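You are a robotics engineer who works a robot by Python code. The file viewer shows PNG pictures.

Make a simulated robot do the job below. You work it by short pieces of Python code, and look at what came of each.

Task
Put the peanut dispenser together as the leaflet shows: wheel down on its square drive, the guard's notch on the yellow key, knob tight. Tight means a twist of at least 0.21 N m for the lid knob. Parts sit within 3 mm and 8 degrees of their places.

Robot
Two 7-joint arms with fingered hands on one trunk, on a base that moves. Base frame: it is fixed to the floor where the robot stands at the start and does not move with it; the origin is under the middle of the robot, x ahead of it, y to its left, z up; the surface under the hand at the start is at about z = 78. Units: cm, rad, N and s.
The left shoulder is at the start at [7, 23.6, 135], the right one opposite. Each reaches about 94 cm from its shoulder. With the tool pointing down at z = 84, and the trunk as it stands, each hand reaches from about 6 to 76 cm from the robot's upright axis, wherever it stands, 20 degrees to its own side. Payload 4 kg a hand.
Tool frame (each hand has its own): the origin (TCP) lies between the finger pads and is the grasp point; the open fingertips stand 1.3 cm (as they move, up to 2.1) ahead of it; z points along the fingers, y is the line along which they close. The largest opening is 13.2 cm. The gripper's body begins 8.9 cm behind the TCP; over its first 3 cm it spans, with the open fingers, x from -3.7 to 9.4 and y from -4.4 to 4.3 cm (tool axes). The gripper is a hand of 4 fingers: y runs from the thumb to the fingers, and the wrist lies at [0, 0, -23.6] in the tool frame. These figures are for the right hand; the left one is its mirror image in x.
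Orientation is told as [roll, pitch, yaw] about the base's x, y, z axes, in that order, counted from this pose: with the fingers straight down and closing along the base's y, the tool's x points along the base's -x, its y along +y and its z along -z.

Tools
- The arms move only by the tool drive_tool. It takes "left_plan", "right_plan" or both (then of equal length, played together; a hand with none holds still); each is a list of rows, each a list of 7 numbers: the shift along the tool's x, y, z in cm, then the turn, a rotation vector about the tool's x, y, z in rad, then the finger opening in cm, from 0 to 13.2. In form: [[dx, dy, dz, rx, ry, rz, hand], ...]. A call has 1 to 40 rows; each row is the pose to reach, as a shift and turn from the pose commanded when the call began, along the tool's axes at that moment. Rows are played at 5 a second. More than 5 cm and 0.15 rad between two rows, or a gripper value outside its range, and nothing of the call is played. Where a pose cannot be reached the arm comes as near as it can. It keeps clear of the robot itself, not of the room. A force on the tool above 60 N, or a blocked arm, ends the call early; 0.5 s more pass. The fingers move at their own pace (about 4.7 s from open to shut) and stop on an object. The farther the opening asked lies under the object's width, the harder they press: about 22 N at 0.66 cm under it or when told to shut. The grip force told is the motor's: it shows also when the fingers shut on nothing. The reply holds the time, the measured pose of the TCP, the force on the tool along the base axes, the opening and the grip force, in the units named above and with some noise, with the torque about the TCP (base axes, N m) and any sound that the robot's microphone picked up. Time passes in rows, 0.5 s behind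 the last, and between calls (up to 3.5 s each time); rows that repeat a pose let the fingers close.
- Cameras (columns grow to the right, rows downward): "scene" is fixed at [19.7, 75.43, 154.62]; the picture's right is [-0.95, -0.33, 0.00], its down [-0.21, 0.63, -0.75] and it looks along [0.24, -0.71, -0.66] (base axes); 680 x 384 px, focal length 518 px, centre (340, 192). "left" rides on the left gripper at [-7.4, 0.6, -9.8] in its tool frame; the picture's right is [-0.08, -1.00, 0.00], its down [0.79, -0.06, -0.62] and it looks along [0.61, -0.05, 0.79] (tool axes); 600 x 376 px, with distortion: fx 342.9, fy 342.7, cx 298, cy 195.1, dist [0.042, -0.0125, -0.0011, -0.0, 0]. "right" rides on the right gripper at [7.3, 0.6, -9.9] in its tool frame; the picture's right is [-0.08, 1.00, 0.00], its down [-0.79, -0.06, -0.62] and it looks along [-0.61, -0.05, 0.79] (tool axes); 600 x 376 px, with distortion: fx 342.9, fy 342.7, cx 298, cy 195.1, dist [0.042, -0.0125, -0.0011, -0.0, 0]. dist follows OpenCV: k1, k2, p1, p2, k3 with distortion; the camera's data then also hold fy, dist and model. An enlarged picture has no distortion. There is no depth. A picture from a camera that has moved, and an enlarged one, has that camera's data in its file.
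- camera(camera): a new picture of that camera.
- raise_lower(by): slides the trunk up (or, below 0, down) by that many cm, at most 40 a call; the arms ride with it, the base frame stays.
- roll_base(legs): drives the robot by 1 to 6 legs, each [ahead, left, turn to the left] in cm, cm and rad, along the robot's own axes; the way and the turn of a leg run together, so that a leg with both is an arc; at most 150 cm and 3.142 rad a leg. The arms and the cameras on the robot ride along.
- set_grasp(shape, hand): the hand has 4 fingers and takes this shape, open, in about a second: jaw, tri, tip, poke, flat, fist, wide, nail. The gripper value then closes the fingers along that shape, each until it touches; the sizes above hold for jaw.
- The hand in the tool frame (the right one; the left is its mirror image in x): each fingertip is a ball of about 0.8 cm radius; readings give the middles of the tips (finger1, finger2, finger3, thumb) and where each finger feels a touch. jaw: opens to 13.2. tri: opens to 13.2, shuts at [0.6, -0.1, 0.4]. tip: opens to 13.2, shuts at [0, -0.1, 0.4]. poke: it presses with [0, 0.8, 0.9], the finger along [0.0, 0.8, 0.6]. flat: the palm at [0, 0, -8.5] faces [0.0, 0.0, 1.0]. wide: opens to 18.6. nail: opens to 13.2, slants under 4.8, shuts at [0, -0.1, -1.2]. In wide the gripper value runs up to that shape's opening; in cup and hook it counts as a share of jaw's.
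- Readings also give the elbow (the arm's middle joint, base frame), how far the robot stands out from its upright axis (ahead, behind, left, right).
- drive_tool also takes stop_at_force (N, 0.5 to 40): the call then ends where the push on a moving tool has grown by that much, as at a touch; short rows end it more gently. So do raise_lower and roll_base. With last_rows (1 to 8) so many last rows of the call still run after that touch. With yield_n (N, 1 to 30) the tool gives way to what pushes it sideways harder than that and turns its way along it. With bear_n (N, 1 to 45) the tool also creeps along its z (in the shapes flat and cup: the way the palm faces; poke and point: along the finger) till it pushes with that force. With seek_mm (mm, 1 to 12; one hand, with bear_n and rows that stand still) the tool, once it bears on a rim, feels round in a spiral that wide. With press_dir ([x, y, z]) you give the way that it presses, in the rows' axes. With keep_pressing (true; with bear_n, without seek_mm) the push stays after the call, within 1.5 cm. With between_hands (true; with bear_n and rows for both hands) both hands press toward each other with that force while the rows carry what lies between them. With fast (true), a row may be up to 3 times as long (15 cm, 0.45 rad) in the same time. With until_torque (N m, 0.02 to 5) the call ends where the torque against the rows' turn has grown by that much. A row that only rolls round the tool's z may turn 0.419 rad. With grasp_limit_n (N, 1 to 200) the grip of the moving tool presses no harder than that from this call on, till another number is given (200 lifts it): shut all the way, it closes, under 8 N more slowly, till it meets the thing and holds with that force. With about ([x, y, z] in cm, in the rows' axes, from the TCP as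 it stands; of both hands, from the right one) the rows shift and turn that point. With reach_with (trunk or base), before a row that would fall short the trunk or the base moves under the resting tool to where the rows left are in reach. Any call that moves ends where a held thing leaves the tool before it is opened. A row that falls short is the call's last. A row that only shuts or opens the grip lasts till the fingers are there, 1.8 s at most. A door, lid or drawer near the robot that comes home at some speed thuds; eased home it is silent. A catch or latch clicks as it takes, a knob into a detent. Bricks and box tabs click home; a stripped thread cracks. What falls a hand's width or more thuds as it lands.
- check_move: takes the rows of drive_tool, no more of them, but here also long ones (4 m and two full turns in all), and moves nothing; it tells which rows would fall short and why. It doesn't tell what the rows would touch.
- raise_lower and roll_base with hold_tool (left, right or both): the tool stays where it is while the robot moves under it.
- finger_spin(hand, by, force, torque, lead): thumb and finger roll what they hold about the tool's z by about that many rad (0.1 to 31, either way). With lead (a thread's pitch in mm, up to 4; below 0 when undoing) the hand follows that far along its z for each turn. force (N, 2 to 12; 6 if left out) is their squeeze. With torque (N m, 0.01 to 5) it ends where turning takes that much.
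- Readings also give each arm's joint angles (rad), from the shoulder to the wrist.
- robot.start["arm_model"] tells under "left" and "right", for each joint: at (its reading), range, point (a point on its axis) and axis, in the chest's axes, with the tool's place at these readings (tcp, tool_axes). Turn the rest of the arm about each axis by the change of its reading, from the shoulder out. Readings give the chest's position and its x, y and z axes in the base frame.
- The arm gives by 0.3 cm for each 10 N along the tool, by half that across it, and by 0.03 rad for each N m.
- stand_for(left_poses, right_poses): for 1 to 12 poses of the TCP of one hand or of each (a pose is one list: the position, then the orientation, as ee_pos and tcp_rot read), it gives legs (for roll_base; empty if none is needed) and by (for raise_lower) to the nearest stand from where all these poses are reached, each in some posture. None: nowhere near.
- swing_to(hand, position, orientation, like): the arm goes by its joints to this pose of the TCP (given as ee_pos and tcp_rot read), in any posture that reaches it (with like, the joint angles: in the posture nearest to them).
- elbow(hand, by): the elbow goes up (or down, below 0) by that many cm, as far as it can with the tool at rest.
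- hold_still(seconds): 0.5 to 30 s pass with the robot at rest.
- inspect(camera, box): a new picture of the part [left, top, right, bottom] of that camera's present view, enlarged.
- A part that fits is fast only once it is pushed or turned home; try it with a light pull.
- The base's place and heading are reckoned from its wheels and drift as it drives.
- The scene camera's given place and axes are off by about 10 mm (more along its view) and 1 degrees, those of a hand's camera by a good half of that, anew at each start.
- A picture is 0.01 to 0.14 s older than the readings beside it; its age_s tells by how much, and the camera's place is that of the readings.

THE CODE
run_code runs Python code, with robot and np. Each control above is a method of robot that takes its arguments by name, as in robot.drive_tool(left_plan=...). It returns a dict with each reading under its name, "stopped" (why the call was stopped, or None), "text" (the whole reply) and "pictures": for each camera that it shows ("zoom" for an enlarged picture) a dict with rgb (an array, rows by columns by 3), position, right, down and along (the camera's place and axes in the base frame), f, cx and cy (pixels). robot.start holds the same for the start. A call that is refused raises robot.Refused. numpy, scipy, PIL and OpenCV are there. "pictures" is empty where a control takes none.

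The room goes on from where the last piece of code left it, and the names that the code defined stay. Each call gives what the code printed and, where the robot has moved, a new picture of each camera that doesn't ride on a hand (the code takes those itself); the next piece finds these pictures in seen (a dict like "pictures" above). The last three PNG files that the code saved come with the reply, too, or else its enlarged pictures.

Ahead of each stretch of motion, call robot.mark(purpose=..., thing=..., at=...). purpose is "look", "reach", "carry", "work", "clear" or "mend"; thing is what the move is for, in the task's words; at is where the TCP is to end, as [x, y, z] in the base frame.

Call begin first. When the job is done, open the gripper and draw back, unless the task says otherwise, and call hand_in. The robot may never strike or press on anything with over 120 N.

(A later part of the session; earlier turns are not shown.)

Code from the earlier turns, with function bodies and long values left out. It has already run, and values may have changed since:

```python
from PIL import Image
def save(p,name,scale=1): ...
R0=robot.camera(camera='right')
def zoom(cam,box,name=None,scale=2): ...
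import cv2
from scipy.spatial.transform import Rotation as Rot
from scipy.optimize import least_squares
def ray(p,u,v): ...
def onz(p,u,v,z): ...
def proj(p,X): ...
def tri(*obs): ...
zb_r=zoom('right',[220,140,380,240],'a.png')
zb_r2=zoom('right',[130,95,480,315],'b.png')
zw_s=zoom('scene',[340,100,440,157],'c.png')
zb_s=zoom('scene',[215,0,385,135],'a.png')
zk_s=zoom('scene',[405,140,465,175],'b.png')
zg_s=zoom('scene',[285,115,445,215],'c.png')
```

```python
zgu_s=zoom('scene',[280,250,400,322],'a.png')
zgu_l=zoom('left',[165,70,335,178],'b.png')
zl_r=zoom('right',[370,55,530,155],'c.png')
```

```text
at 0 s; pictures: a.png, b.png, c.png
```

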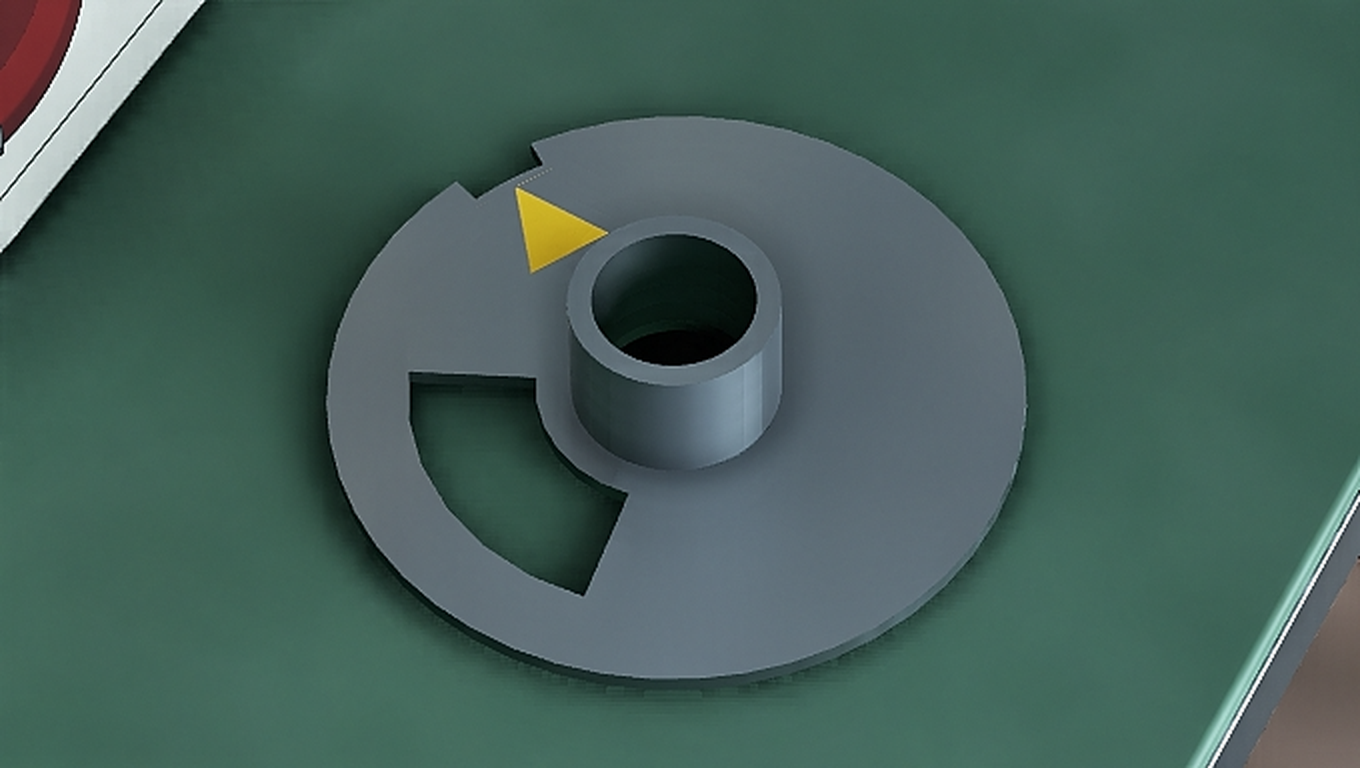

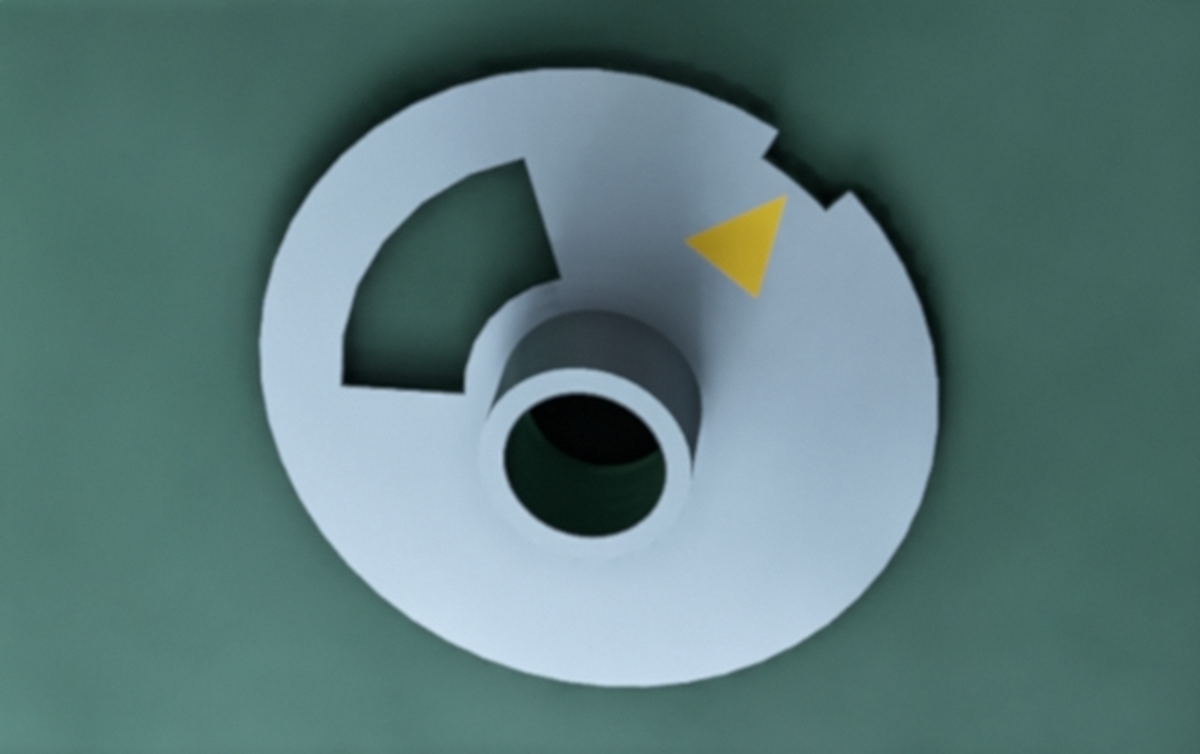

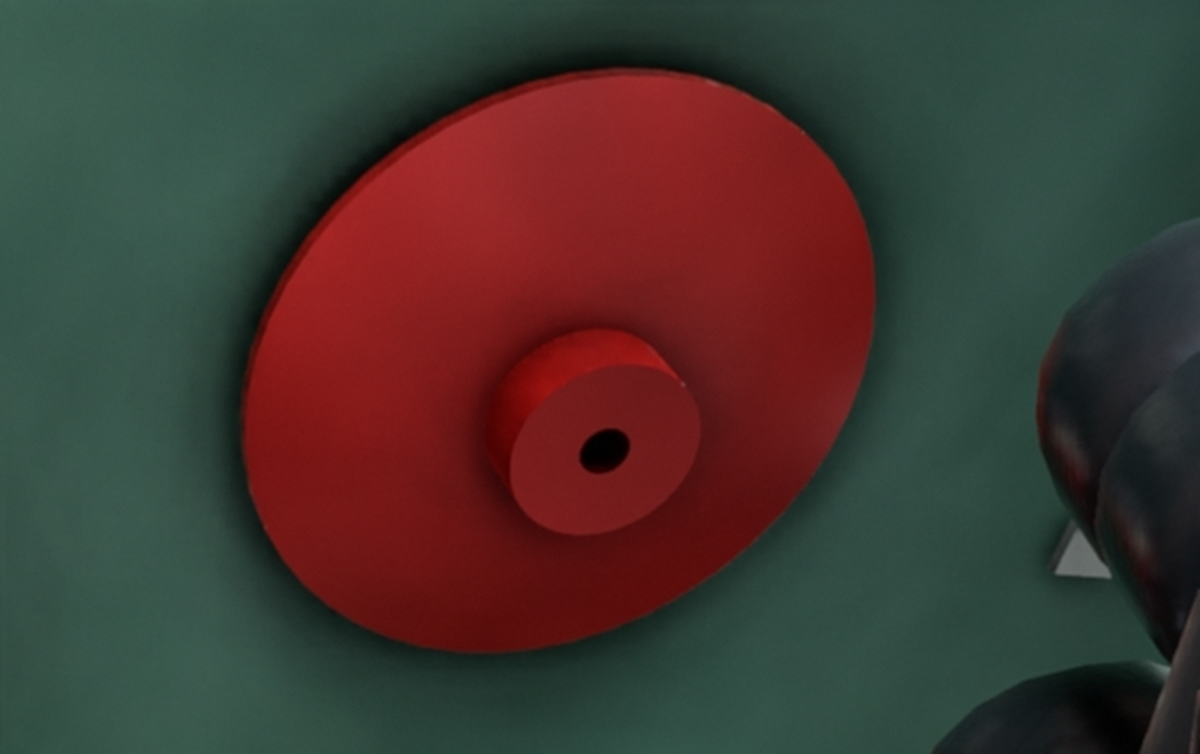

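```python
def h(p,u,v): return (p,u/2,v/2)
print('rod tip',tri(h(zb_r2,579,722),h(zb_s,637,14)))
print('lid hole',tri(h(zl_r,605,451),h(zg_s,109,257)))
print('plate corner',tri(h(zb_r2,711,184),h(zb_s,753,517)))
print('plate corner2',tri(h(zb_r2,550,150),h(zb_s,845,459)))
print('guard tri tip',tri(h(zgu_l,786,195),h(zgu_s,516,187)))
print('guard win',tri(h(zgu_l,524,158),h(zgu_s,409,372)),tri(h(zgu_l,342,385),h(zgu_s,584,596)))
print('guard hub',tri(h(zgu_l,585,464),h(zgu_s,674,299)))
def circ(p,pts,z,s=2):
    P=np.array([onz(p,u/s,v/s,z)[:2] for u,v in pts])
    A=np.c_[2*P,np.ones(len(P))]; b=(P**2).sum(1); c=np.linalg.lstsq(A,b,rcond=None)[0]
    r=np.sqrt(c[2]+c[0]**2+c[1]**2); return c[:2],round(r,3),round(float(np.std(np.linalg.norm(P-c[:2],axis=1))),3)
S0=robot.start['pictures']['scene']
print('table corners',onz(S0,494,131,78),onz(R0['pictures']['right'],220,208,78))
print('wheel rim',circ(zw_s,[(303,318),(590,155),(879,315),(600,483),(400,195),(800,215)],79.4))
print('wheel hub',circ(zw_s,[(524,235),(595,195),(665,235),(595,274)],81.6))
print('wheel hole',circ(zw_s,[(571,235),(595,221),(619,235),(595,248)],81.6))
print('knob',circ(zk_s,[(542,350),(582,294),(668,270),(748,281),(826,323),(850,379),(815,432),(732,457),(640,444),(562,402)],80))
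print('globe top',circ(zg_s,[(454,195),(660,76),(869,195),(665,322)],90))
print('globe bot',circ(zg_s,[(430,545),(655,702),(883,560),(650,402)],78))
print('guard',circ(zgu_s,[(327,400),(680,116),(1027,400),(670,679)],78.3),circ(zgu_l,[(260,345),(575,68),(939,400),(630,687)],78.3))
print('guard hub',circ(zgu_s,[(567,300),(675,215),(782,300),(675,386)],81),circ(zgu_s,[(591,300),(675,234),(757,300),(675,365)],81))
print('lid',circ(zl_r,[(246,430),(630,75),(875,300),(485,653),(360,190),(780,520)],78.5),circ(zl_r,[(511,470),(630,365),(701,430),(582,535)],81.5))
print('rim',circ(zb_r,[(202,430),(1008,440),(605,122),(610,753),(300,640),(920,645)],92),circ(zb_r,[(226,430),(986,440),(605,144),(640,738)],92))
print('leaflet',onz(S0,324,214,78),onz(S0,190,381,78))
```

```text
rod tip (array([ 66.851, -29.725, 109.463]), [0.49, 0.49])
lid hole (array([61.223, -9.877, 85.051]), [0.48, 0.48])
plate corner (array([ 61.317, -24.784,  91.499]), [0.38, 0.38])
plate corner2 (array([ 59.271, -30.088,  91.843]), [0.51, 0.51])
guard tri tip (array([44.089, 16.44 , 78.769]), [1.09, 1.09])
guard win (array([44.423, 20.748, 78.715]), [1.02, 1.02]) (array([40.031, 24.037, 78.5  ]), [1.02, 1.02])
guard hub (array([40.033, 19.531, 80.82 ]), [1.09, 1.09])
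table corners [ 18.102 -42.295  78.   ] [ 80.619 -45.202  78.   ]
wheel rim (array([ 45.564, -34.357]), np.float64(5.545), 0.056)
wheel hub (array([ 45.485, -33.787]), np.float64(1.345), 0.01)
wheel hole (array([ 45.473, -33.781]), np.float64(0.459), 0.004)
knob (array([ 29.966, -24.012]), np.float64(1.648), 0.016)
globe top (array([ 44.419, -11.249]), np.float64(5.78), 0.029)
globe bot (array([ 43.949, -10.365]), np.float64(6.73), 0.049)
guard (array([39.372, 18.383]), np.float64(6.083), 0.023) (array([40.773, 20.188]), np.float64(5.874), 0.015)
guard hub (array([39.303, 18.71 ]), np.float64(1.834), 0.011) (array([39.314, 18.703]), np.float64(1.411), 0.003)
lid (array([63.544, -8.14 ]), np.float64(5.967), 0.04) (array([63.549, -8.201]), np.float64(1.706), 0.004)
rim (array([ 69.048, -29.509]), np.float64(6.942), 0.065) (array([ 69.048, -29.561]), np.float64(6.543), 0.017)
leaflet [48.9   1.02 78.  ] [55.718 43.697 78.   ]
at 0 s; pictures: none, as the robot has not moved
```

```python
# leaflet plane from scene picture
BL=onz(S0,190,381,78); BR=onz(S0,324,214,78)
ex=(BR-BL)/np.linalg.norm(BR-BL)
o,d=ray(S0,63,233); t=((BL-o)@ex)/(d@ex); TL=o+t*d
ey=(TL-BL); Hh=np.linalg.norm(ey); ey/=Hh; Ww=np.linalg.norm(BR-BL)
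print(BL,BR,TL,Ww,Hh, TL+ex*Ww)
def rect(p,x0,x1,y0,y1,s=60):
    xs=np.arange(x0,x1,1/s); ys=np.arange(y1,y0,-1/s)
    X,Y=np.meshgrid(xs,ys); P=BL+X[...,None]*ex+Y[...,None]*ey
    uv=proj(p,P.reshape(-1,3)).reshape(X.shape+(2,)).astype(np.float32)
    return cv2.remap(p['rgb'],uv[...,0],uv[...,1],cv2.INTER_CUBIC)
p1=zoom('scene',[90,232,210,300]); p2=zoom('scene',[130,192,262,266]); p3=zoom('scene',[175,158,295,226])
Image.fromarray(rect(p1,0.5,11,Hh*0.42,Hh*0.85,75)).save('a.png')
Image.fromarray(rect(p2,11,22,Hh*0.42,Hh*0.85,75)).save('b.png')
Image.fromarray(rect(p3,21.5,32.5,Hh*0.42,Hh*0.85,75)).save('c.png')
```

```text
[55.718 43.697 78.   ] [48.9   1.02 78.  ] [ 71.292  41.208 103.9  ] 43.21826422342984 30.323667969892234 [ 64.473  -1.468 103.9  ]
at 0 s; pictures: a.png, b.png, c.png
```

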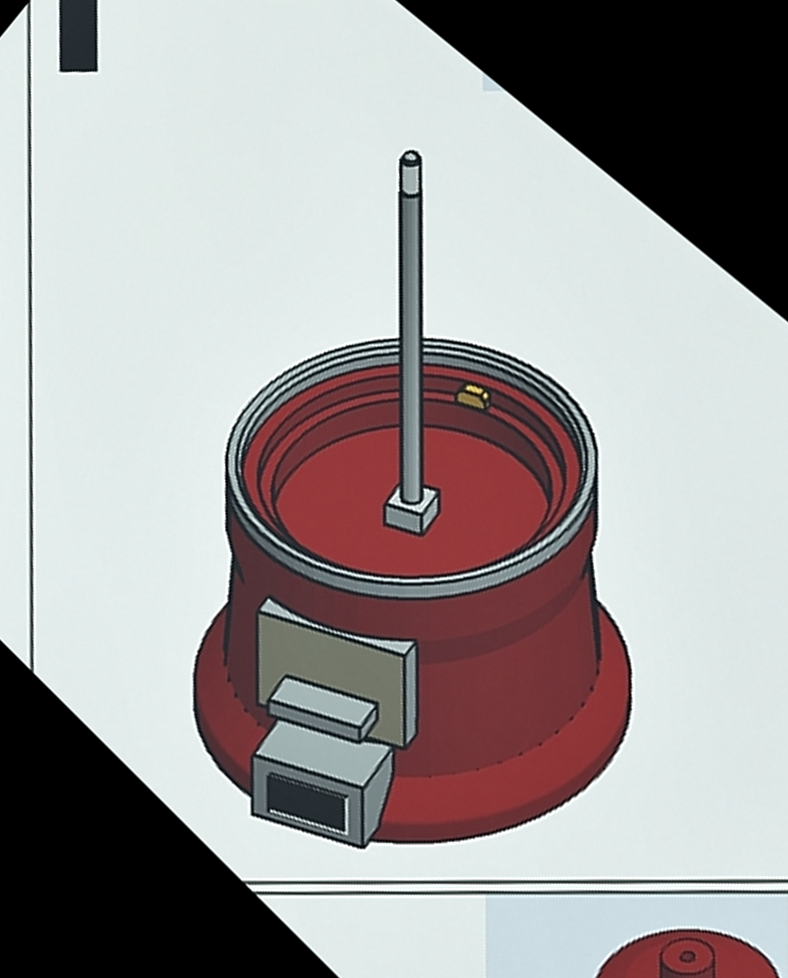

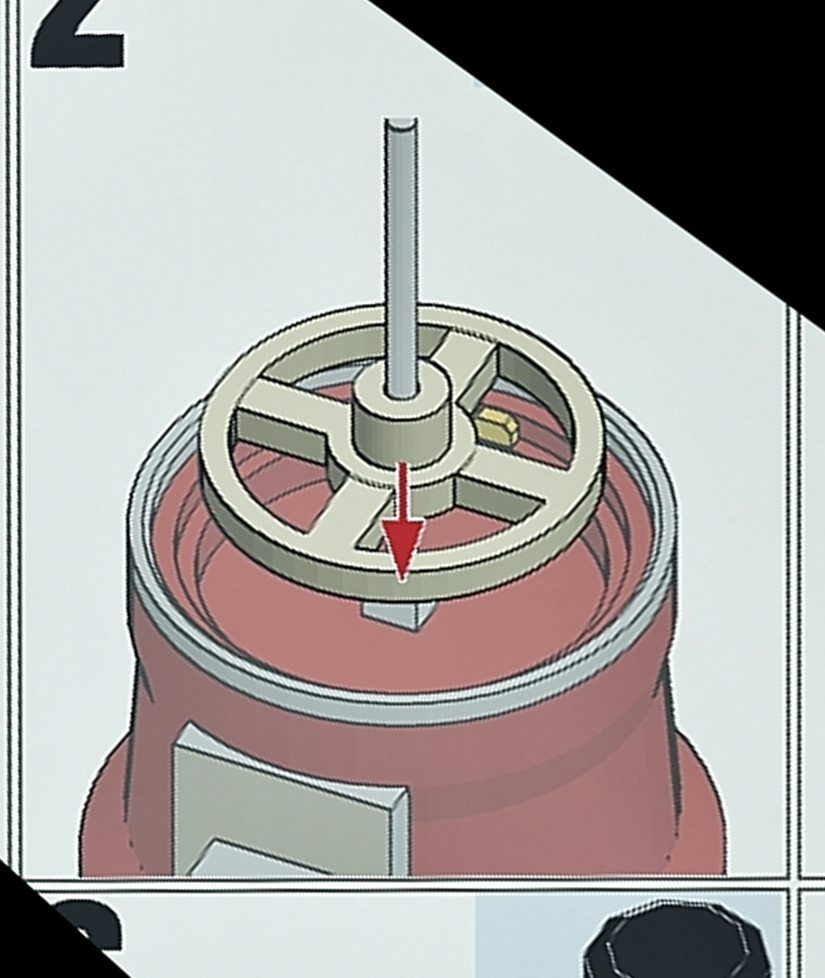

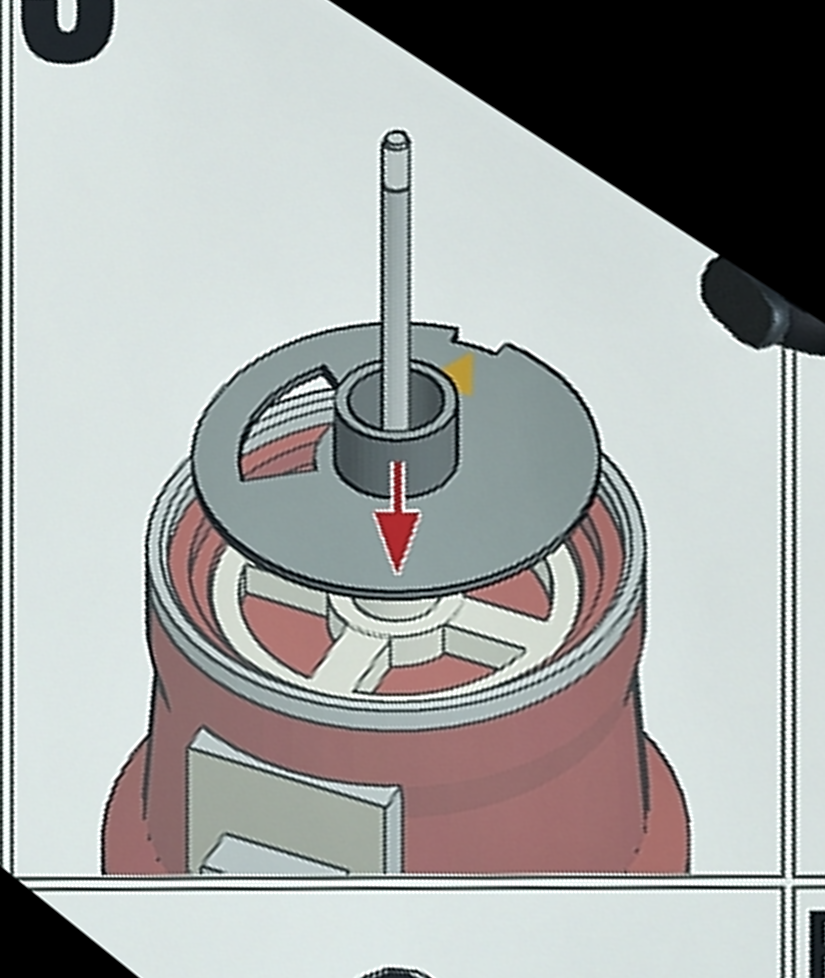

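```python
def ang(p,a,b,z,s=2):
    A=onz(p,a[0]/s,a[1]/s,z);B=onz(p,b[0]/s,b[1]/s,z); return round(float(np.degrees(np.arctan2(*(B-A)[1::-1]))),1), round(float(np.linalg.norm(B-A)),2)
print('spokes',ang(zw_s,(357,353),(788,241),79.4),ang(zw_s,(393,394),(823,279),79.4),ang(zw_s,(664,452),(453,203),79.4),ang(zw_s,(733,435),(520,185),79.4))
print('square',ang(zb_r,(574,361),(654,374),92),ang(zb_r,(574,361),(558,427),92),ang(zb_r,(654,374),(636,440),92),ang(zb_r,(558,427),(636,440),92))
print('plate',ang(zb_r2,(550,150),(711,184),91.5))
print('sq centre',onz(zb_r,605.5/2,400.5/2,92),'key',onz(zb_r,537/2,660/2,93))
zw_r=zoom('right',[235,0,355,75],'a.png')
zf_l=zoom('scene',[200,75,340,170],'b.png')
zc_l=zoom('left',[290,0,470,110],'c.png')
```

```text
spokes (-136.7, 9.37) (-136.3, 9.33) (-48.4, 9.18) (-48.7, 9.26)
square (74.1, 1.37) (-15.5, 1.43) (-15.8, 1.44) (73.6, 1.36)
plate (72.2, 5.62)
sq centre [ 67.565 -29.457  92.   ] key [ 72.513 -31.043  93.   ]
at 0 s; pictures: a.png, b.png, c.png
```

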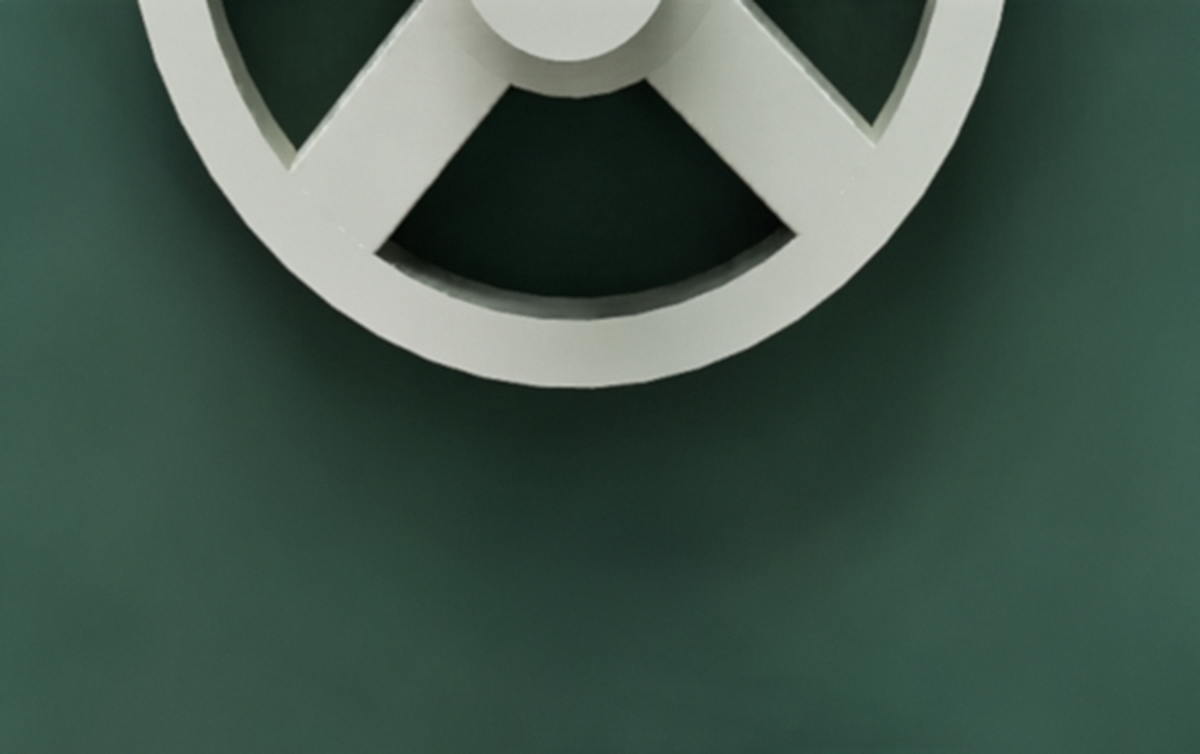

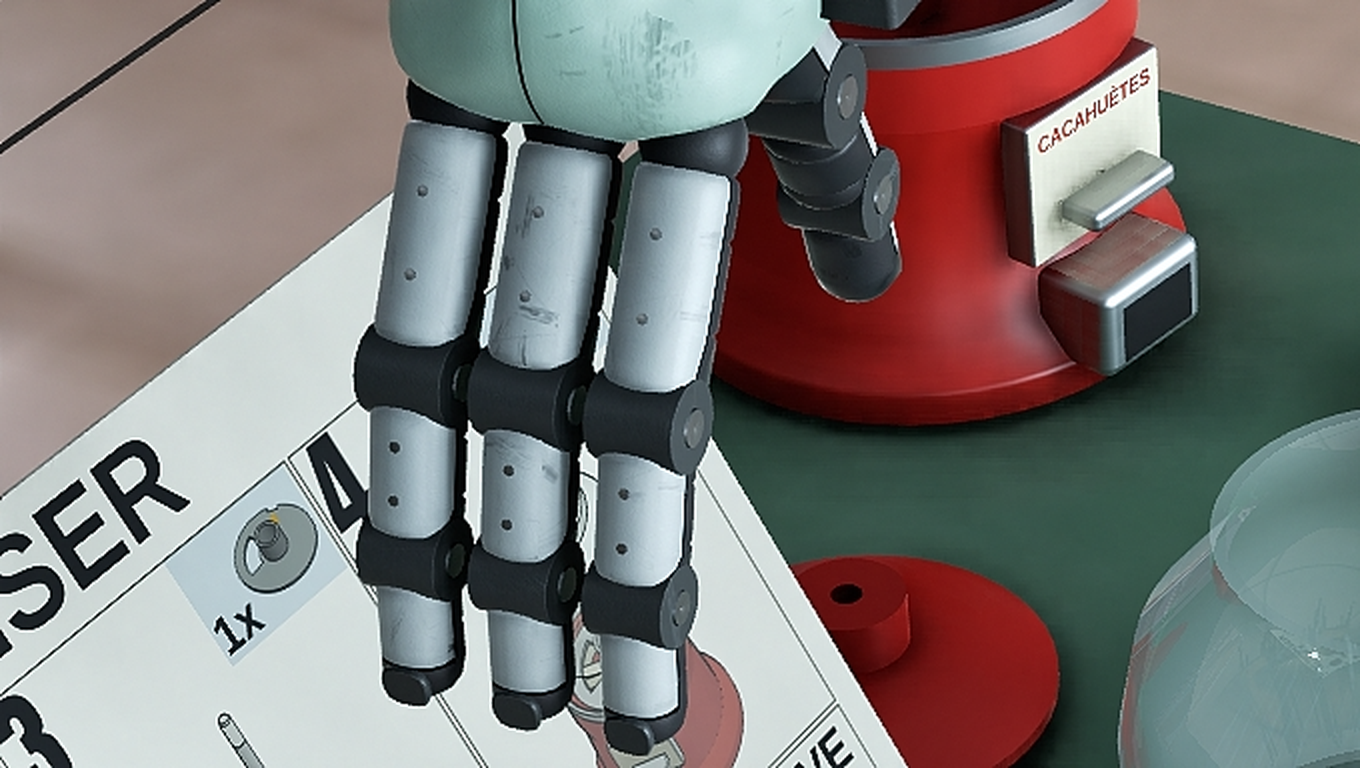

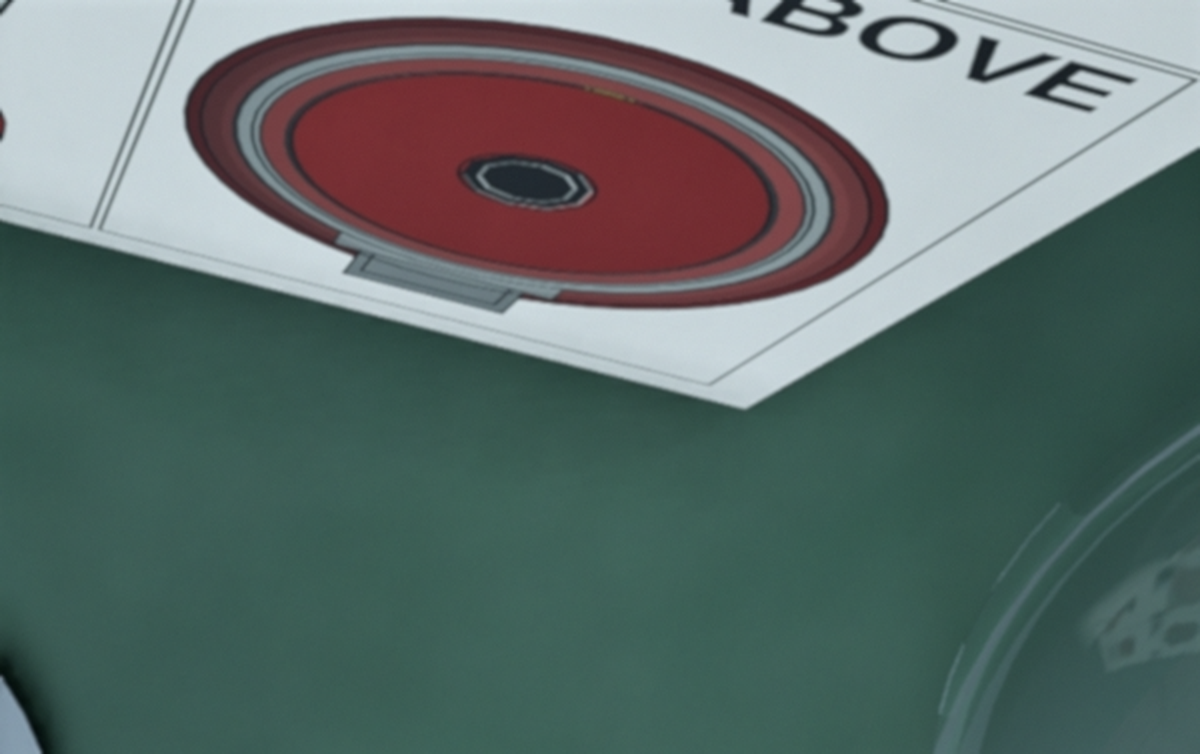

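```python
R0m=np.diag([-1.,1,-1])
def Rtool(rpy): return Rot.from_euler('xyz',rpy).as_matrix()@R0m
def rpy_of(R): return Rot.from_matrix(R@R0m).as_euler('xyz')
PAR={}; PRI={}; RES={}
def par(n,v,sig=None):
    PAR[n]=np.atleast_1d(np.array(v,float))
    if sig is not None: PRI[n]=(PAR[n].copy(),np.array(sig,float))
par('scene',np.zeros(6),[1,1,1.5,.0175,.0175,.0175]); par('left',np.zeros(6),[.5]*3+[.01]*3); par('right',np.zeros(6),[.5]*3+[.01]*3)
par('T',78,0.5)
def camname(p):
    if 'cam' in p: return p['cam']
    P=np.array(p['position']); p['cam']='scene' if P[1]>70 else ('left' if P[1]>0 else 'right'); return p['cam']
def zoom(cam,box,name=None,scale=2):
    r=robot.inspect(camera=cam,box=[int(round(b)) for b in box]); p=r['pictures']['zoom']; p['cam']=cam
    if name: save(p,name,scale)
    return p
def shot(cam,name=None,scale=2):
    p=robot.camera(camera=cam)['pictures'][cam]; p['cam']=cam
    if name: save(p,name,scale)
    return p
def fix(p,P=None):
    P=P or PAR; d=P[camname(p)]
    if '_M' not in p:
        M=np.array([p['right'],p['down'],p['along']],float).T; U,_,Vt=np.linalg.svd(M); p['_M']=U@Vt
    M=p['_M']
    if 'view' in p: d=d+P[p['view']]
    M2=M@cv2.Rodrigues(np.array(d[3:]))[0]
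    q=dict(p); q['position']=np.array(p['position'])+M@d[:3]; q['right'],q['down'],q['along']=M2.T
    return q
def obs(key,p,fn,uv,sig=3,s=2):
    uv=np.atleast_2d(np.array(uv,float))/s
    RES[key]=lambda P:((proj(fix(p,P),fn(P))-uv)/(sig/s)).ravel()
def pt(n,X,*ob,z=None,sig=3):
    if n not in PAR: par(n,X if z is None else X[:2])
    fn=(lambda P:P[n]) if z is None else (lambda P:np.r_[P[n],z(P)])
    for p,u,v in ob: obs((n,id(p)),p,fn,(u,v),sig)
def solve(show=True,only=None):
    names=list(only or PAR); sizes=[len(PAR[n]) for n in names]; ix=np.cumsum([0]+sizes)
    def un(x):
        P=dict(PAR); P.update({n:x[ix[i]:ix[i+1]] for i,n in enumerate(names)}); return P
    def f(x):
        P=un(x); return np.concatenate([g(P) for g in RES.values()]+[(P[n]-m)/s for n,(m,s) in PRI.items()])
    r=least_squares(f,np.concatenate([PAR[n] for n in names]),loss='soft_l1',f_scale=2,x_scale='jac',max_nfev=30)
    PAR.update(un(r.x)); C=np.sqrt(np.abs(np.diag(np.linalg.pinv(r.jac.T@r.jac))))
    global SD; SD={n:C[ix[i]:ix[i+1]] for i,n in enumerate(names)}
    if show:
        for n in (names if show is True else show): print(n,PAR[n],'+-',SD[n])
        print('cost',r.cost,len(r.fun),'big:',[(k[0] if isinstance(k,tuple) else k,round(float(np.abs(g(PAR)).max()),1)) for k,g in RES.items() if np.abs(g(PAR)).max()>2.5])
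par('wh',1.3,0.2); par('gt',0.3,0.05)
zw=lambda P:P['T']+P['wh']; zg=lambda P:P['T']+P['gt']
pt('w1',[50,-28],(zw_s,357,353),(zw_r,797,234),z=zw); pt('w2',[50,-28],(zw_s,393,394),(zw_r,875,145),z=zw)
pt('w3',[50,-34],(zw_s,453,203),(zw_r,375,253),z=zw); pt('w4',[50,-34],(zw_s,520,185),(zw_r,290,170),z=zw)
for i,(a,b) in enumerate([((786,195),(516,187)),((524,158),(409,372)),((342,385),(584,596)),((465,393),(628,493)),((561,278),(536,378)),((779,130),(457,181)),((850,191),(531,143))]):
    pt('g%d'%i,[42,20],(zgu_l,)+a,(zgu_s,)+b,z=zg)
pt('ghub',[40,20,81],(zgu_l,585,464),(zgu_s,674,299))
pt('lc',[49,3,78],(zc_l,745,408),(zg_s,367,759)); pt('lk',[52,7,83],(zc_l,527,182),(zg_s,130,697)); pt('lf',[55,3,89],(zc_l,1196,80),(zg_s,100,362))
pt('rod',[67,-29,109],(zb_r2,579,722),(zb_s,637,14)); pt('lidh',[63,-8,82],(zl_r,605,451),(zg_s,109,257))
pt('p1',[61,-25,91],(zb_r,877,63),(zf_l,1027,129)); pt('p2',[59,-30,91],(zb_r2,550,150),(zf_l,1156,45))
st=robot.start; RL=Rtool(st['left_tcp_rot']); pL=np.array(st['left_ee_pos'])
obs('lthumb',zf_l,lambda P:pL+RL@[0,-7.6,.4],(853,258),8)
obs('lf123',zf_l,lambda P:pL+np.array([[-2.3,7.4,.5],[0,7.4,.5],[2.3,7.4,.5]])@RL.T,[(422,658),(533,682),(644,706)],15)
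solve()
```

```text
scene [-0.516  0.498  2.518 -0.006 -0.008 -0.019] +- [0.63  0.548 1.04  0.006 0.007 0.008]
left [ 0.107  0.597  0.051 -0.011  0.006 -0.008] +- [0.372 0.353 0.326 0.009 0.009 0.007]
right [-0.187 -0.059 -0.83   0.003 -0.005 -0.012] +- [0.471 0.37  0.479 0.008 0.009 0.008]
T [78.498] +- [0.425]
wh [1.948] +- [0.42]
gt [0.288] +- [0.05]
w1 [ 50.049 -26.991] +- [0.39  0.603]
w2 [ 49.104 -26.007] +- [0.387 0.596]
w3 [ 49.896 -32.23 ] +- [0.406 0.642]
w4 [ 48.895 -33.172] +- [0.408 0.649]
g0 [43.875 16.81 ] +- [0.332 0.387]
g1 [44.123 21.107] +- [0.339 0.39 ]
g2 [39.773 24.322] +- [0.363 0.407]
g3 [39.81  22.191] +- [0.358 0.401]
g4 [42.082 20.513] +- [0.345 0.393]
g5 [44.925 16.995] +- [0.329 0.385]
g6 [44.013 15.778] +- [0.33  0.387]
ghub [39.882 19.869 81.073] +- [0.339 0.388 0.411]
lc [49.043  3.793 78.954] +- [0.315 0.441 0.49 ]
lk [53.225  9.116 84.534] +- [0.291 0.38  0.402]
lf [56.028  3.792 90.466] +- [0.278 0.429 0.386]
rod [ 69.588 -30.108 107.052] +- [0.41  0.547 0.378]
lidh [62.072 -9.181 82.993] +- [0.368 0.53  0.467]
p1 [ 62.921 -24.908  88.646] +- [0.378 0.567 0.423]
p2 [ 61.159 -30.736  88.714] +- [0.397 0.611 0.439]
cost 15.832881759665955 105 big: []
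at 0 s; pictures: none, as the robot has not moved
```

```python
def rays(p,uv):
    uv=np.atleast_2d(uv); fx=p['f']; fy=p.get('fy',fx)
    if p.get('dist') is not None:
        K=np.array([[fx,0,p['cx']],[0,fy,p['cy']],[0,0,1.]])
        xy=cv2.undistortPoints(uv[:,None,:].astype(float),K,np.array(p['dist'],float))[:,0]
    else: xy=np.c_[(uv[:,0]-p['cx'])/fx,(uv[:,1]-p['cy'])/fy]
    return np.c_[xy,np.ones(len(xy))]
def circ_res(q,n,C,r,Rc=None):
    # distance in normalised image units of points n from projected circle
    M=np.array([q['right'],q['down'],q['along']])
    A=np.eye(3) if Rc is None else Rc
    H=M@np.c_[A[:,0],A[:,1],np.array(C)-q['position']]
    Hi=np.linalg.inv(H); w=n@Hi.T; xy=w[:,:2]/w[:,2:]
    d=np.linalg.norm(xy,axis=1); u=xy/d[:,None]
    J=(Hi[None,:2,:2]-xy[:,:,None]*Hi[None,2:,:2])/w[:,2,None,None]
    g=np.linalg.norm(np.einsum('ni,nij->nj',u,J),axis=1)
    return (d-r)/g
def cobs(key,p,fn,uv,sig=2.5,s=2):
    n=rays(p,np.array(uv,float)/s)
    def g(P):
        c=np.hstack(fn(P)); return circ_res(fix(p,P),n,c[:3],c[3])*p['f']/(sig/s)
    RES[(key,id(p))]=g
par('W',[46,-30]); par('wR',5.4); par('whub',[3.6,1.3]); par('wRi',4.5); PRI.pop('wh')
Wtop=lambda P:(P['W'],P['T']+P['wh'],P['wR']); Wbot=lambda P:(P['W'],P['T'],P['wR']); Whub=lambda P:(P['W'],P['T']+P['whub'][0],P['whub'][1]); Win=lambda P:(P['W'],P['T']+P['wh'],P['wRi'])
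cobs('Wtop',zw_s,Wtop,[(303,318),(590,155),(879,315),(600,483)])
cobs('Wbot',zw_s,Wbot,[(590,532)])
cobs('Whub',zw_s,Whub,[(524,235),(595,195),(665,235),(595,274)])
cobs('Win',zw_s,Win,[(357,353),(788,241),(393,394),(823,279),(664,452),(453,203),(733,435),(520,185)])
cobs('Wtop',zw_r,Wtop,[(140,3),(290,270),(580,388),(885,245),(1005,3)])
cobs('Whub',zw_r,Whub,[(473,2),(566,61),(659,2)])
par('B',[69,-30]); par('rim',[92,6.9]); par('foot',[8.3]); par('rodz',107); par('sqz',90); par('rimi',6.5)
Brim=lambda P:(P['B'],P['rim']); Bfoot=lambda P:(P['B'],P['T'],P['foot']); Brimi=lambda P:(P['B'],P['rim'][0],P['rimi'])
cobs('rim',zb_r,Brim,[(202,430),(1008,440),(605,122),(610,753)])
cobs('rim',zb_s,Brim,[(690,298),(830,372),(670,461)])
cobs('foot',zb_s,Bfoot,[(680,727)]); cobs('foot',zb_r2,Bfoot,[(570,30)])
RES['rodv']=lambda P:(P['rod'][:2]-P['B'])/0.03
obs('sq',zb_r,lambda P:np.r_[P['B'],P['sqz']],(605.5,400.5))
par('G',[40,20]); par('gR',5.9); par('gh',[2.6,1.8])
Gtop=lambda P:(P['G'],P['T']+P['gt'],P['gR']); Ghub=lambda P:(P['G'],P['T']+P['gh'][0],P['gh'][1])
cobs('G',zgu_s,Gtop,[(327,400),(680,116),(1027,400),(670,679)]); cobs('G',zgu_l,Gtop,[(260,345),(575,68),(939,400),(630,687)])
cobs('Gh',zgu_s,Ghub,[(567,300),(675,215),(782,300),(675,386)])
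RES['ghub']=lambda P:(P['ghub']-np.r_[P['G'],P['T']+P['gh'][0]])/0.02
par('L',[62,-9]); par('lrim',[0.9,5.8]); par('lb',1.7)
Lrim=lambda P:(P['L'],P['T']+P['lrim'][0],P['lrim'][1]); Lb=lambda P:(P['L'],P['lidh'][2],P['lb'])
cobs('L',zl_r,Lrim,[(246,430),(630,75),(875,300),(485,653)]); cobs('Lb',zl_r,Lb,[(511,470),(630,365),(701,430),(582,535)])
cobs('L',zg_s,Lrim,[(312,335),(135,220)])
RES['lidv']=lambda P:(P['lidh'][:2]-P['L'])/0.03
solve(['scene','left','right','T','wh','W','wR','whub','B','rim','foot','rod','sqz','G','gR','gh','L','lrim','lidh','lb','lc'])
```

```text
scene [ 0.197  0.436  1.456 -0.012 -0.02   0.004] +- [0.508 0.321 0.828 0.004 0.005 0.005]
left [-0.052  0.448 -0.074  0.003 -0.006 -0.004] +- [0.334 0.3   0.237 0.006 0.007 0.006]
right [-0.399 -0.001 -0.187  0.003 -0.018 -0.002] +- [0.44  0.295 0.359 0.005 0.006 0.005]
T [78.076] +- [0.329]
wh [1.052] +- [0.061]
W [ 46.934 -30.098] +- [0.307 0.46 ]
wR [5.337] +- [0.047]
whub [2.843 1.283] +- [0.071 0.022]
B [ 69.765 -30.851] +- [0.342 0.48 ]
rim [90.767  7.181] +- [0.298 0.073]
foot [8.441] +- [0.18]
rod [ 69.764 -30.854 106.768] +- [0.343 0.479 0.262]
sqz [88.804] +- [0.325]
G [40.441 20.532] +- [0.24  0.299]
gR [5.901] +- [0.054]
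gh [2.554 1.786] +- [0.072 0.028]
L [63.023 -9.785] +- [0.265 0.383]
lrim [0.984 5.826] +- [0.126 0.054]
lidh [63.024 -9.787 82.035] +- [0.265 0.383 0.32 ]
lb [1.672] +- [0.027]
lc [49.597  4.346 78.631] +- [0.218 0.329 0.383]
cost 8.474603620857698 169 big: []
at 0 s; pictures: none, as the robot has not moved
```

```python
from scipy.interpolate import PchipInterpolator, CubicSpline
D=np.radians
def Rty(t,y): return Rtool([0,-D(t),D(y)])
last=robot.start
CMD={s:[np.array(last[s+'_ee_pos'],float),Rtool([0,0,0])] for s in ('left','right')}
def rows_for(hand,poses):
    p0,Rc=CMD[hand]
    return [list(map(float,np.r_[Rc.T@(np.array(p)-p0),Rot.from_matrix(Rc.T@R).as_rotvec(),g])) for p,R,g in poses]
def chk(hand,wps):
    r=robot.check_move(**{hand+'_plan':rows_for(hand,[(w[:3],Rty(w[3],w[4]),5) for w in wps])}); print(r['text'])
chk('right',[(43,-27.2,95,20,-25),(46.7,-30,80.5,32,-36),(50,-30,108,32,-20),(69.6,-30.8,111,32,-5),(69.6,-30.8,100,32,-5),(69.6,-30.8,90.5,32,-5),(62,-30,100,32,-5),(42,-10,100,32,0),(38,20,92,32,0),(40.2,20.5,80,32,0),(39,15,97,32,0),(44,-15,102,32,10),(69.6,-30.8,111,32,20),(69.6,-30.8,91,32,20)])
chk('right',[(45,-7.5,100,0,0),(45,-7.5,90,0,0),(48,-12,121,0,0),(69.8,-30.8,122,0,0),(69.8,-30.8,102,0,0),(69.8,-30.8,112,0,0),(63,-12,110,0,-80),(63,-9.8,82,0,-80),(63,-12,112,0,-80),(69.8,-30.8,112,0,-40),(69.8,-30.8,105,0,-40),(31,-21,95,0,0),(31,-21,79.5,0,0)])
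chk('left',[(59,27,114,0,0)])
print(np.degrees(np.arctan2(*(PAR['g0']-PAR['G'])[::-1])), np.degrees(np.arctan2(*((PAR['g5']+PAR['g6'])/2-PAR['G'])[::-1])))
print(np.degrees(np.arctan2(*((PAR['w1']+PAR['w2'])/2-PAR['W'])[::-1])),np.degrees(np.arctan2(*((PAR['w3']+PAR['w4'])/2-PAR['W'])[::-1])), np.degrees(np.arctan2(*(PAR['p1']-PAR['p2'])[1::-1])))
```

```text
right hand would fall short: row 2, 3, 6, 7, 8, 9, 10, 11, 12, 14 (row 2: joint 1, 2 at its end (1 is at the shoulder); short by 14.0 cm and 0.262 rad; another posture of the arm reaches the last pose; with reach_with the robot looks for a place from which the rows are in reach)
right fingertips at the last pose, as now bent (base frame): [[65.4, -24.3, 89.5], [67.3, -23.6, 90.7], [69.1, -22.9, 91.9], [72.3, -37.6, 90.8]]
right hand would fall short: row 1, 2, 3, 4, 5, 6, 7, 8, 9, 10, 11, 12, 13 (row 1: joint 1, 2 at its end (1 is at the shoulder); short by 9.9 cm and 0.0 rad; another posture of the arm reaches the last pose; with reach_with the robot looks for a place from which the rows are in reach)
right fingertips at the last pose, as now bent (base frame): [[28.6, -13.4, 79.1], [30.9, -13.4, 79.1], [33.2, -13.4, 79.1], [30.9, -28.3, 79.2]]
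every row is in reach
left fingertips at the last pose, as now bent (base frame): [[61.2, 34.5, 113.6], [58.9, 34.5, 113.6], [56.6, 34.5, 113.6], [58.9, 19.5, 113.7]]
-37.202646664570274 -37.0557623512106
42.713083955370074 -47.56969036835026 72.51332622325951
at 0 s; pictures: scene
```

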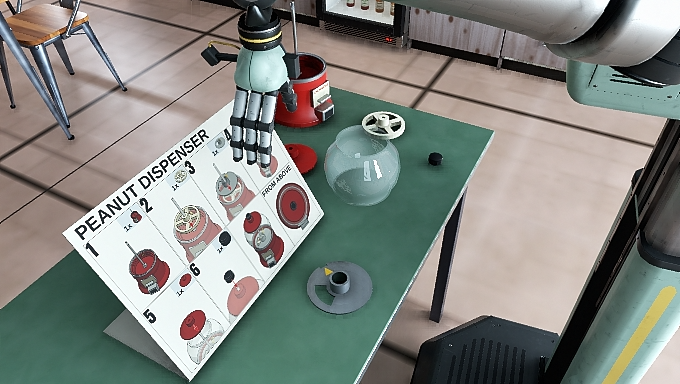

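```python
AM=robot.start['arm_model']
def fk(hand,q,chest=None,full=False):
    m=AM[hand]; R=np.eye(3); t=np.zeros(3); pts=[]
    for i in range(7):
        a=np.array(m['axis'][i]); a=a/np.linalg.norm(a); p=np.array(m['point'][i]); pts.append(R@p+t)
        Ri=cv2.Rodrigues(a*(q[i]-m['at'][i]))[0]; t=R@(p-Ri@p)+t; R=R@Ri
    c=np.array(last['chest position']) if chest is None else np.array(chest); A=np.array(last['chest axes']).T
    P=c+A@(R@np.array(m['tcp'])+t); Rt=A@R@np.array(m['tool_axes']).T
    return (P,Rt,[c+A@x for x in pts]) if full else (P,Rt)
def ik(hand,p,R,q0,chest=None,w=0.05):
    rg=np.array(AM[hand]['range']); mid=rg.mean(1); half=(rg[:,1]-rg[:,0])/2
    def f(q):
        P,Rt=fk(hand,q,chest); return np.r_[P-p,30*Rot.from_matrix(Rt@R.T).as_rotvec(),w*((q-mid)/half)**3*5]
    r=least_squares(f,np.clip(q0,rg[:,0]+.01,rg[:,1]-.01),bounds=(rg[:,0],rg[:,1])); return r.x,np.linalg.norm(r.fun[:6])
print(fk('right',last['right_joint angles']))
q=np.array([0.8,0.5,-0.6,1.3,0,0,0])
for w in [(43,-27.2,95,20,-25),(46.7,-30,80.5,32,-36),(50,-30,108,32,-20),(69.6,-30.8,111,32,-5),(69.6,-30.8,90.5,32,-5),(42,-10,100,32,0),(40.2,20.5,80,32,0),(39,15,97,32,0),(69.6,-30.8,111,32,20),(69.6,-30.8,91,32,20),(45,-7.5,100,0,0),(45,-7.5,90,0,0),(48,-12,121,0,0),(69.8,-30.8,122,0,0),(69.8,-30.8,102,0,0),(63,-12,110,0,-80),(63,-9.8,82,0,-80),(69.8,-30.8,112,0,-40),(69.8,-30.8,105,0,-40),(31,-21,79.5,0,0)]:
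    q,e=ik('right',np.array(w[:3]),Rty(*w[3:]),q); print(w,q,round(e,2),fk('right',q,full=True)[2][3].round(0))
```

```text
(array([ 47.913, -28.368, 117.003]), array([[-1.   , -0.   ,  0.002],
       [-0.   ,  1.   , -0.001],
       [-0.002, -0.001, -1.   ]]))
(43, -27.2, 95, 20, -25) [ 1.713  0.864 -2.156  2.291 -1.229 -0.574  1.819] 0.0 [ 32. -48. 137.]
(46.7, -30, 80.5, 32, -36) [ 0.221  0.829 -0.835  1.904 -0.628 -1.325  0.608] 0.0 [ 15. -48. 111.]
(50, -30, 108, 32, -20) [ 2.115  0.917 -2.215  2.351 -1.281 -0.461  1.709] 0.0 [ 28. -50. 145.]
(69.6, -30.8, 111, 32, -5) [ 1.811  0.85  -1.835  1.629 -1.11  -0.268  0.83 ] 0.0 [ 32. -48. 140.]
(69.6, -30.8, 90.5, 32, -5) [ 0.994  0.796 -1.216  1.412 -0.856 -0.631  0.321] 0.0 [ 30. -46. 122.]
(42, -10, 100, 32, 0) [ 1.955  0.107 -2.275  2.419 -1.183 -0.646  2.245] 0.01 [ 40. -25. 146.]
(40.2, 20.5, 80, 32, 0) [ 0.56  -0.164 -1.593  1.302 -0.046 -1.466  0.068] 0.0 [ 25. -15. 106.]
(39, 15, 97, 32, 0) [ 0.568 -0.033 -1.399  1.877  0.012 -1.911 -0.183] 0.0 [ 26. -19. 106.]
(69.6, -30.8, 111, 32, 20) [ 0.71  -0.119  0.421  1.664 -0.043 -1.852 -2.222] 0.0 [ 32. -21. 111.]
(69.6, -30.8, 91, 32, 20) [ 0.49   0.138  0.354  1.302 -1.037 -1.203 -1.231] 0.0 [ 26. -29. 106.]
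(45, -7.5, 100, 0, 0) [ 0.098 -0.041 -0.399  2.072  0.001 -2.007 -1.17 ] 6.89 [ 13. -21. 101.]
(45, -7.5, 90, 0, 0) [ 0.113 -0.044 -0.403  1.891  0.011 -2.007 -1.175] 0.22 [ 14. -21. 101.]
(48, -12, 121, 0, 0) [ 0.247 -0.069 -0.268  2.257  0.001 -2.007 -1.295] 19.98 [ 19. -20. 102.]
(69.8, -30.8, 122, 0, 0) [ 1.669  0.017 -0.414  0.035  1.235 -2.007 -2.838] 1.74 [ 41. -23. 141.]
(69.8, -30.8, 102, 0, 0) [ 1.126  0.116 -0.421  0.581  1.369 -2.007 -2.831] 0.08 [ 40. -26. 123.]
(63, -12, 110, 0, -80) [ 1.472 -0.307 -0.453  0.035  1.466 -2.007 -1.327] 5.55 [ 40. -12. 135.]
(63, -9.8, 82, 0, -80) [ 0.71  -0.056 -0.171  0.812 -0.943 -1.486  0.933] 0.0 [ 32. -21. 111.]
(69.8, -30.8, 112, 0, -40) [ 1.539  0.231  0.199  0.035 -1.466 -1.765  0.358] 0.81 [ 41. -32. 137.]
(69.8, -30.8, 105, 0, -40) [ 1.491  0.235 -0.309  0.035 -1.466 -1.243  0.375] 0.55 [ 41. -31. 135.]
(31, -21, 79.5, 0, 0) [ 0.948 -0.061 -1.552  0.035 -1.458 -0.082  0.107] 21.04 [ 35. -18. 115.]
at 0 s; pictures: none, as the robot has not moved
```

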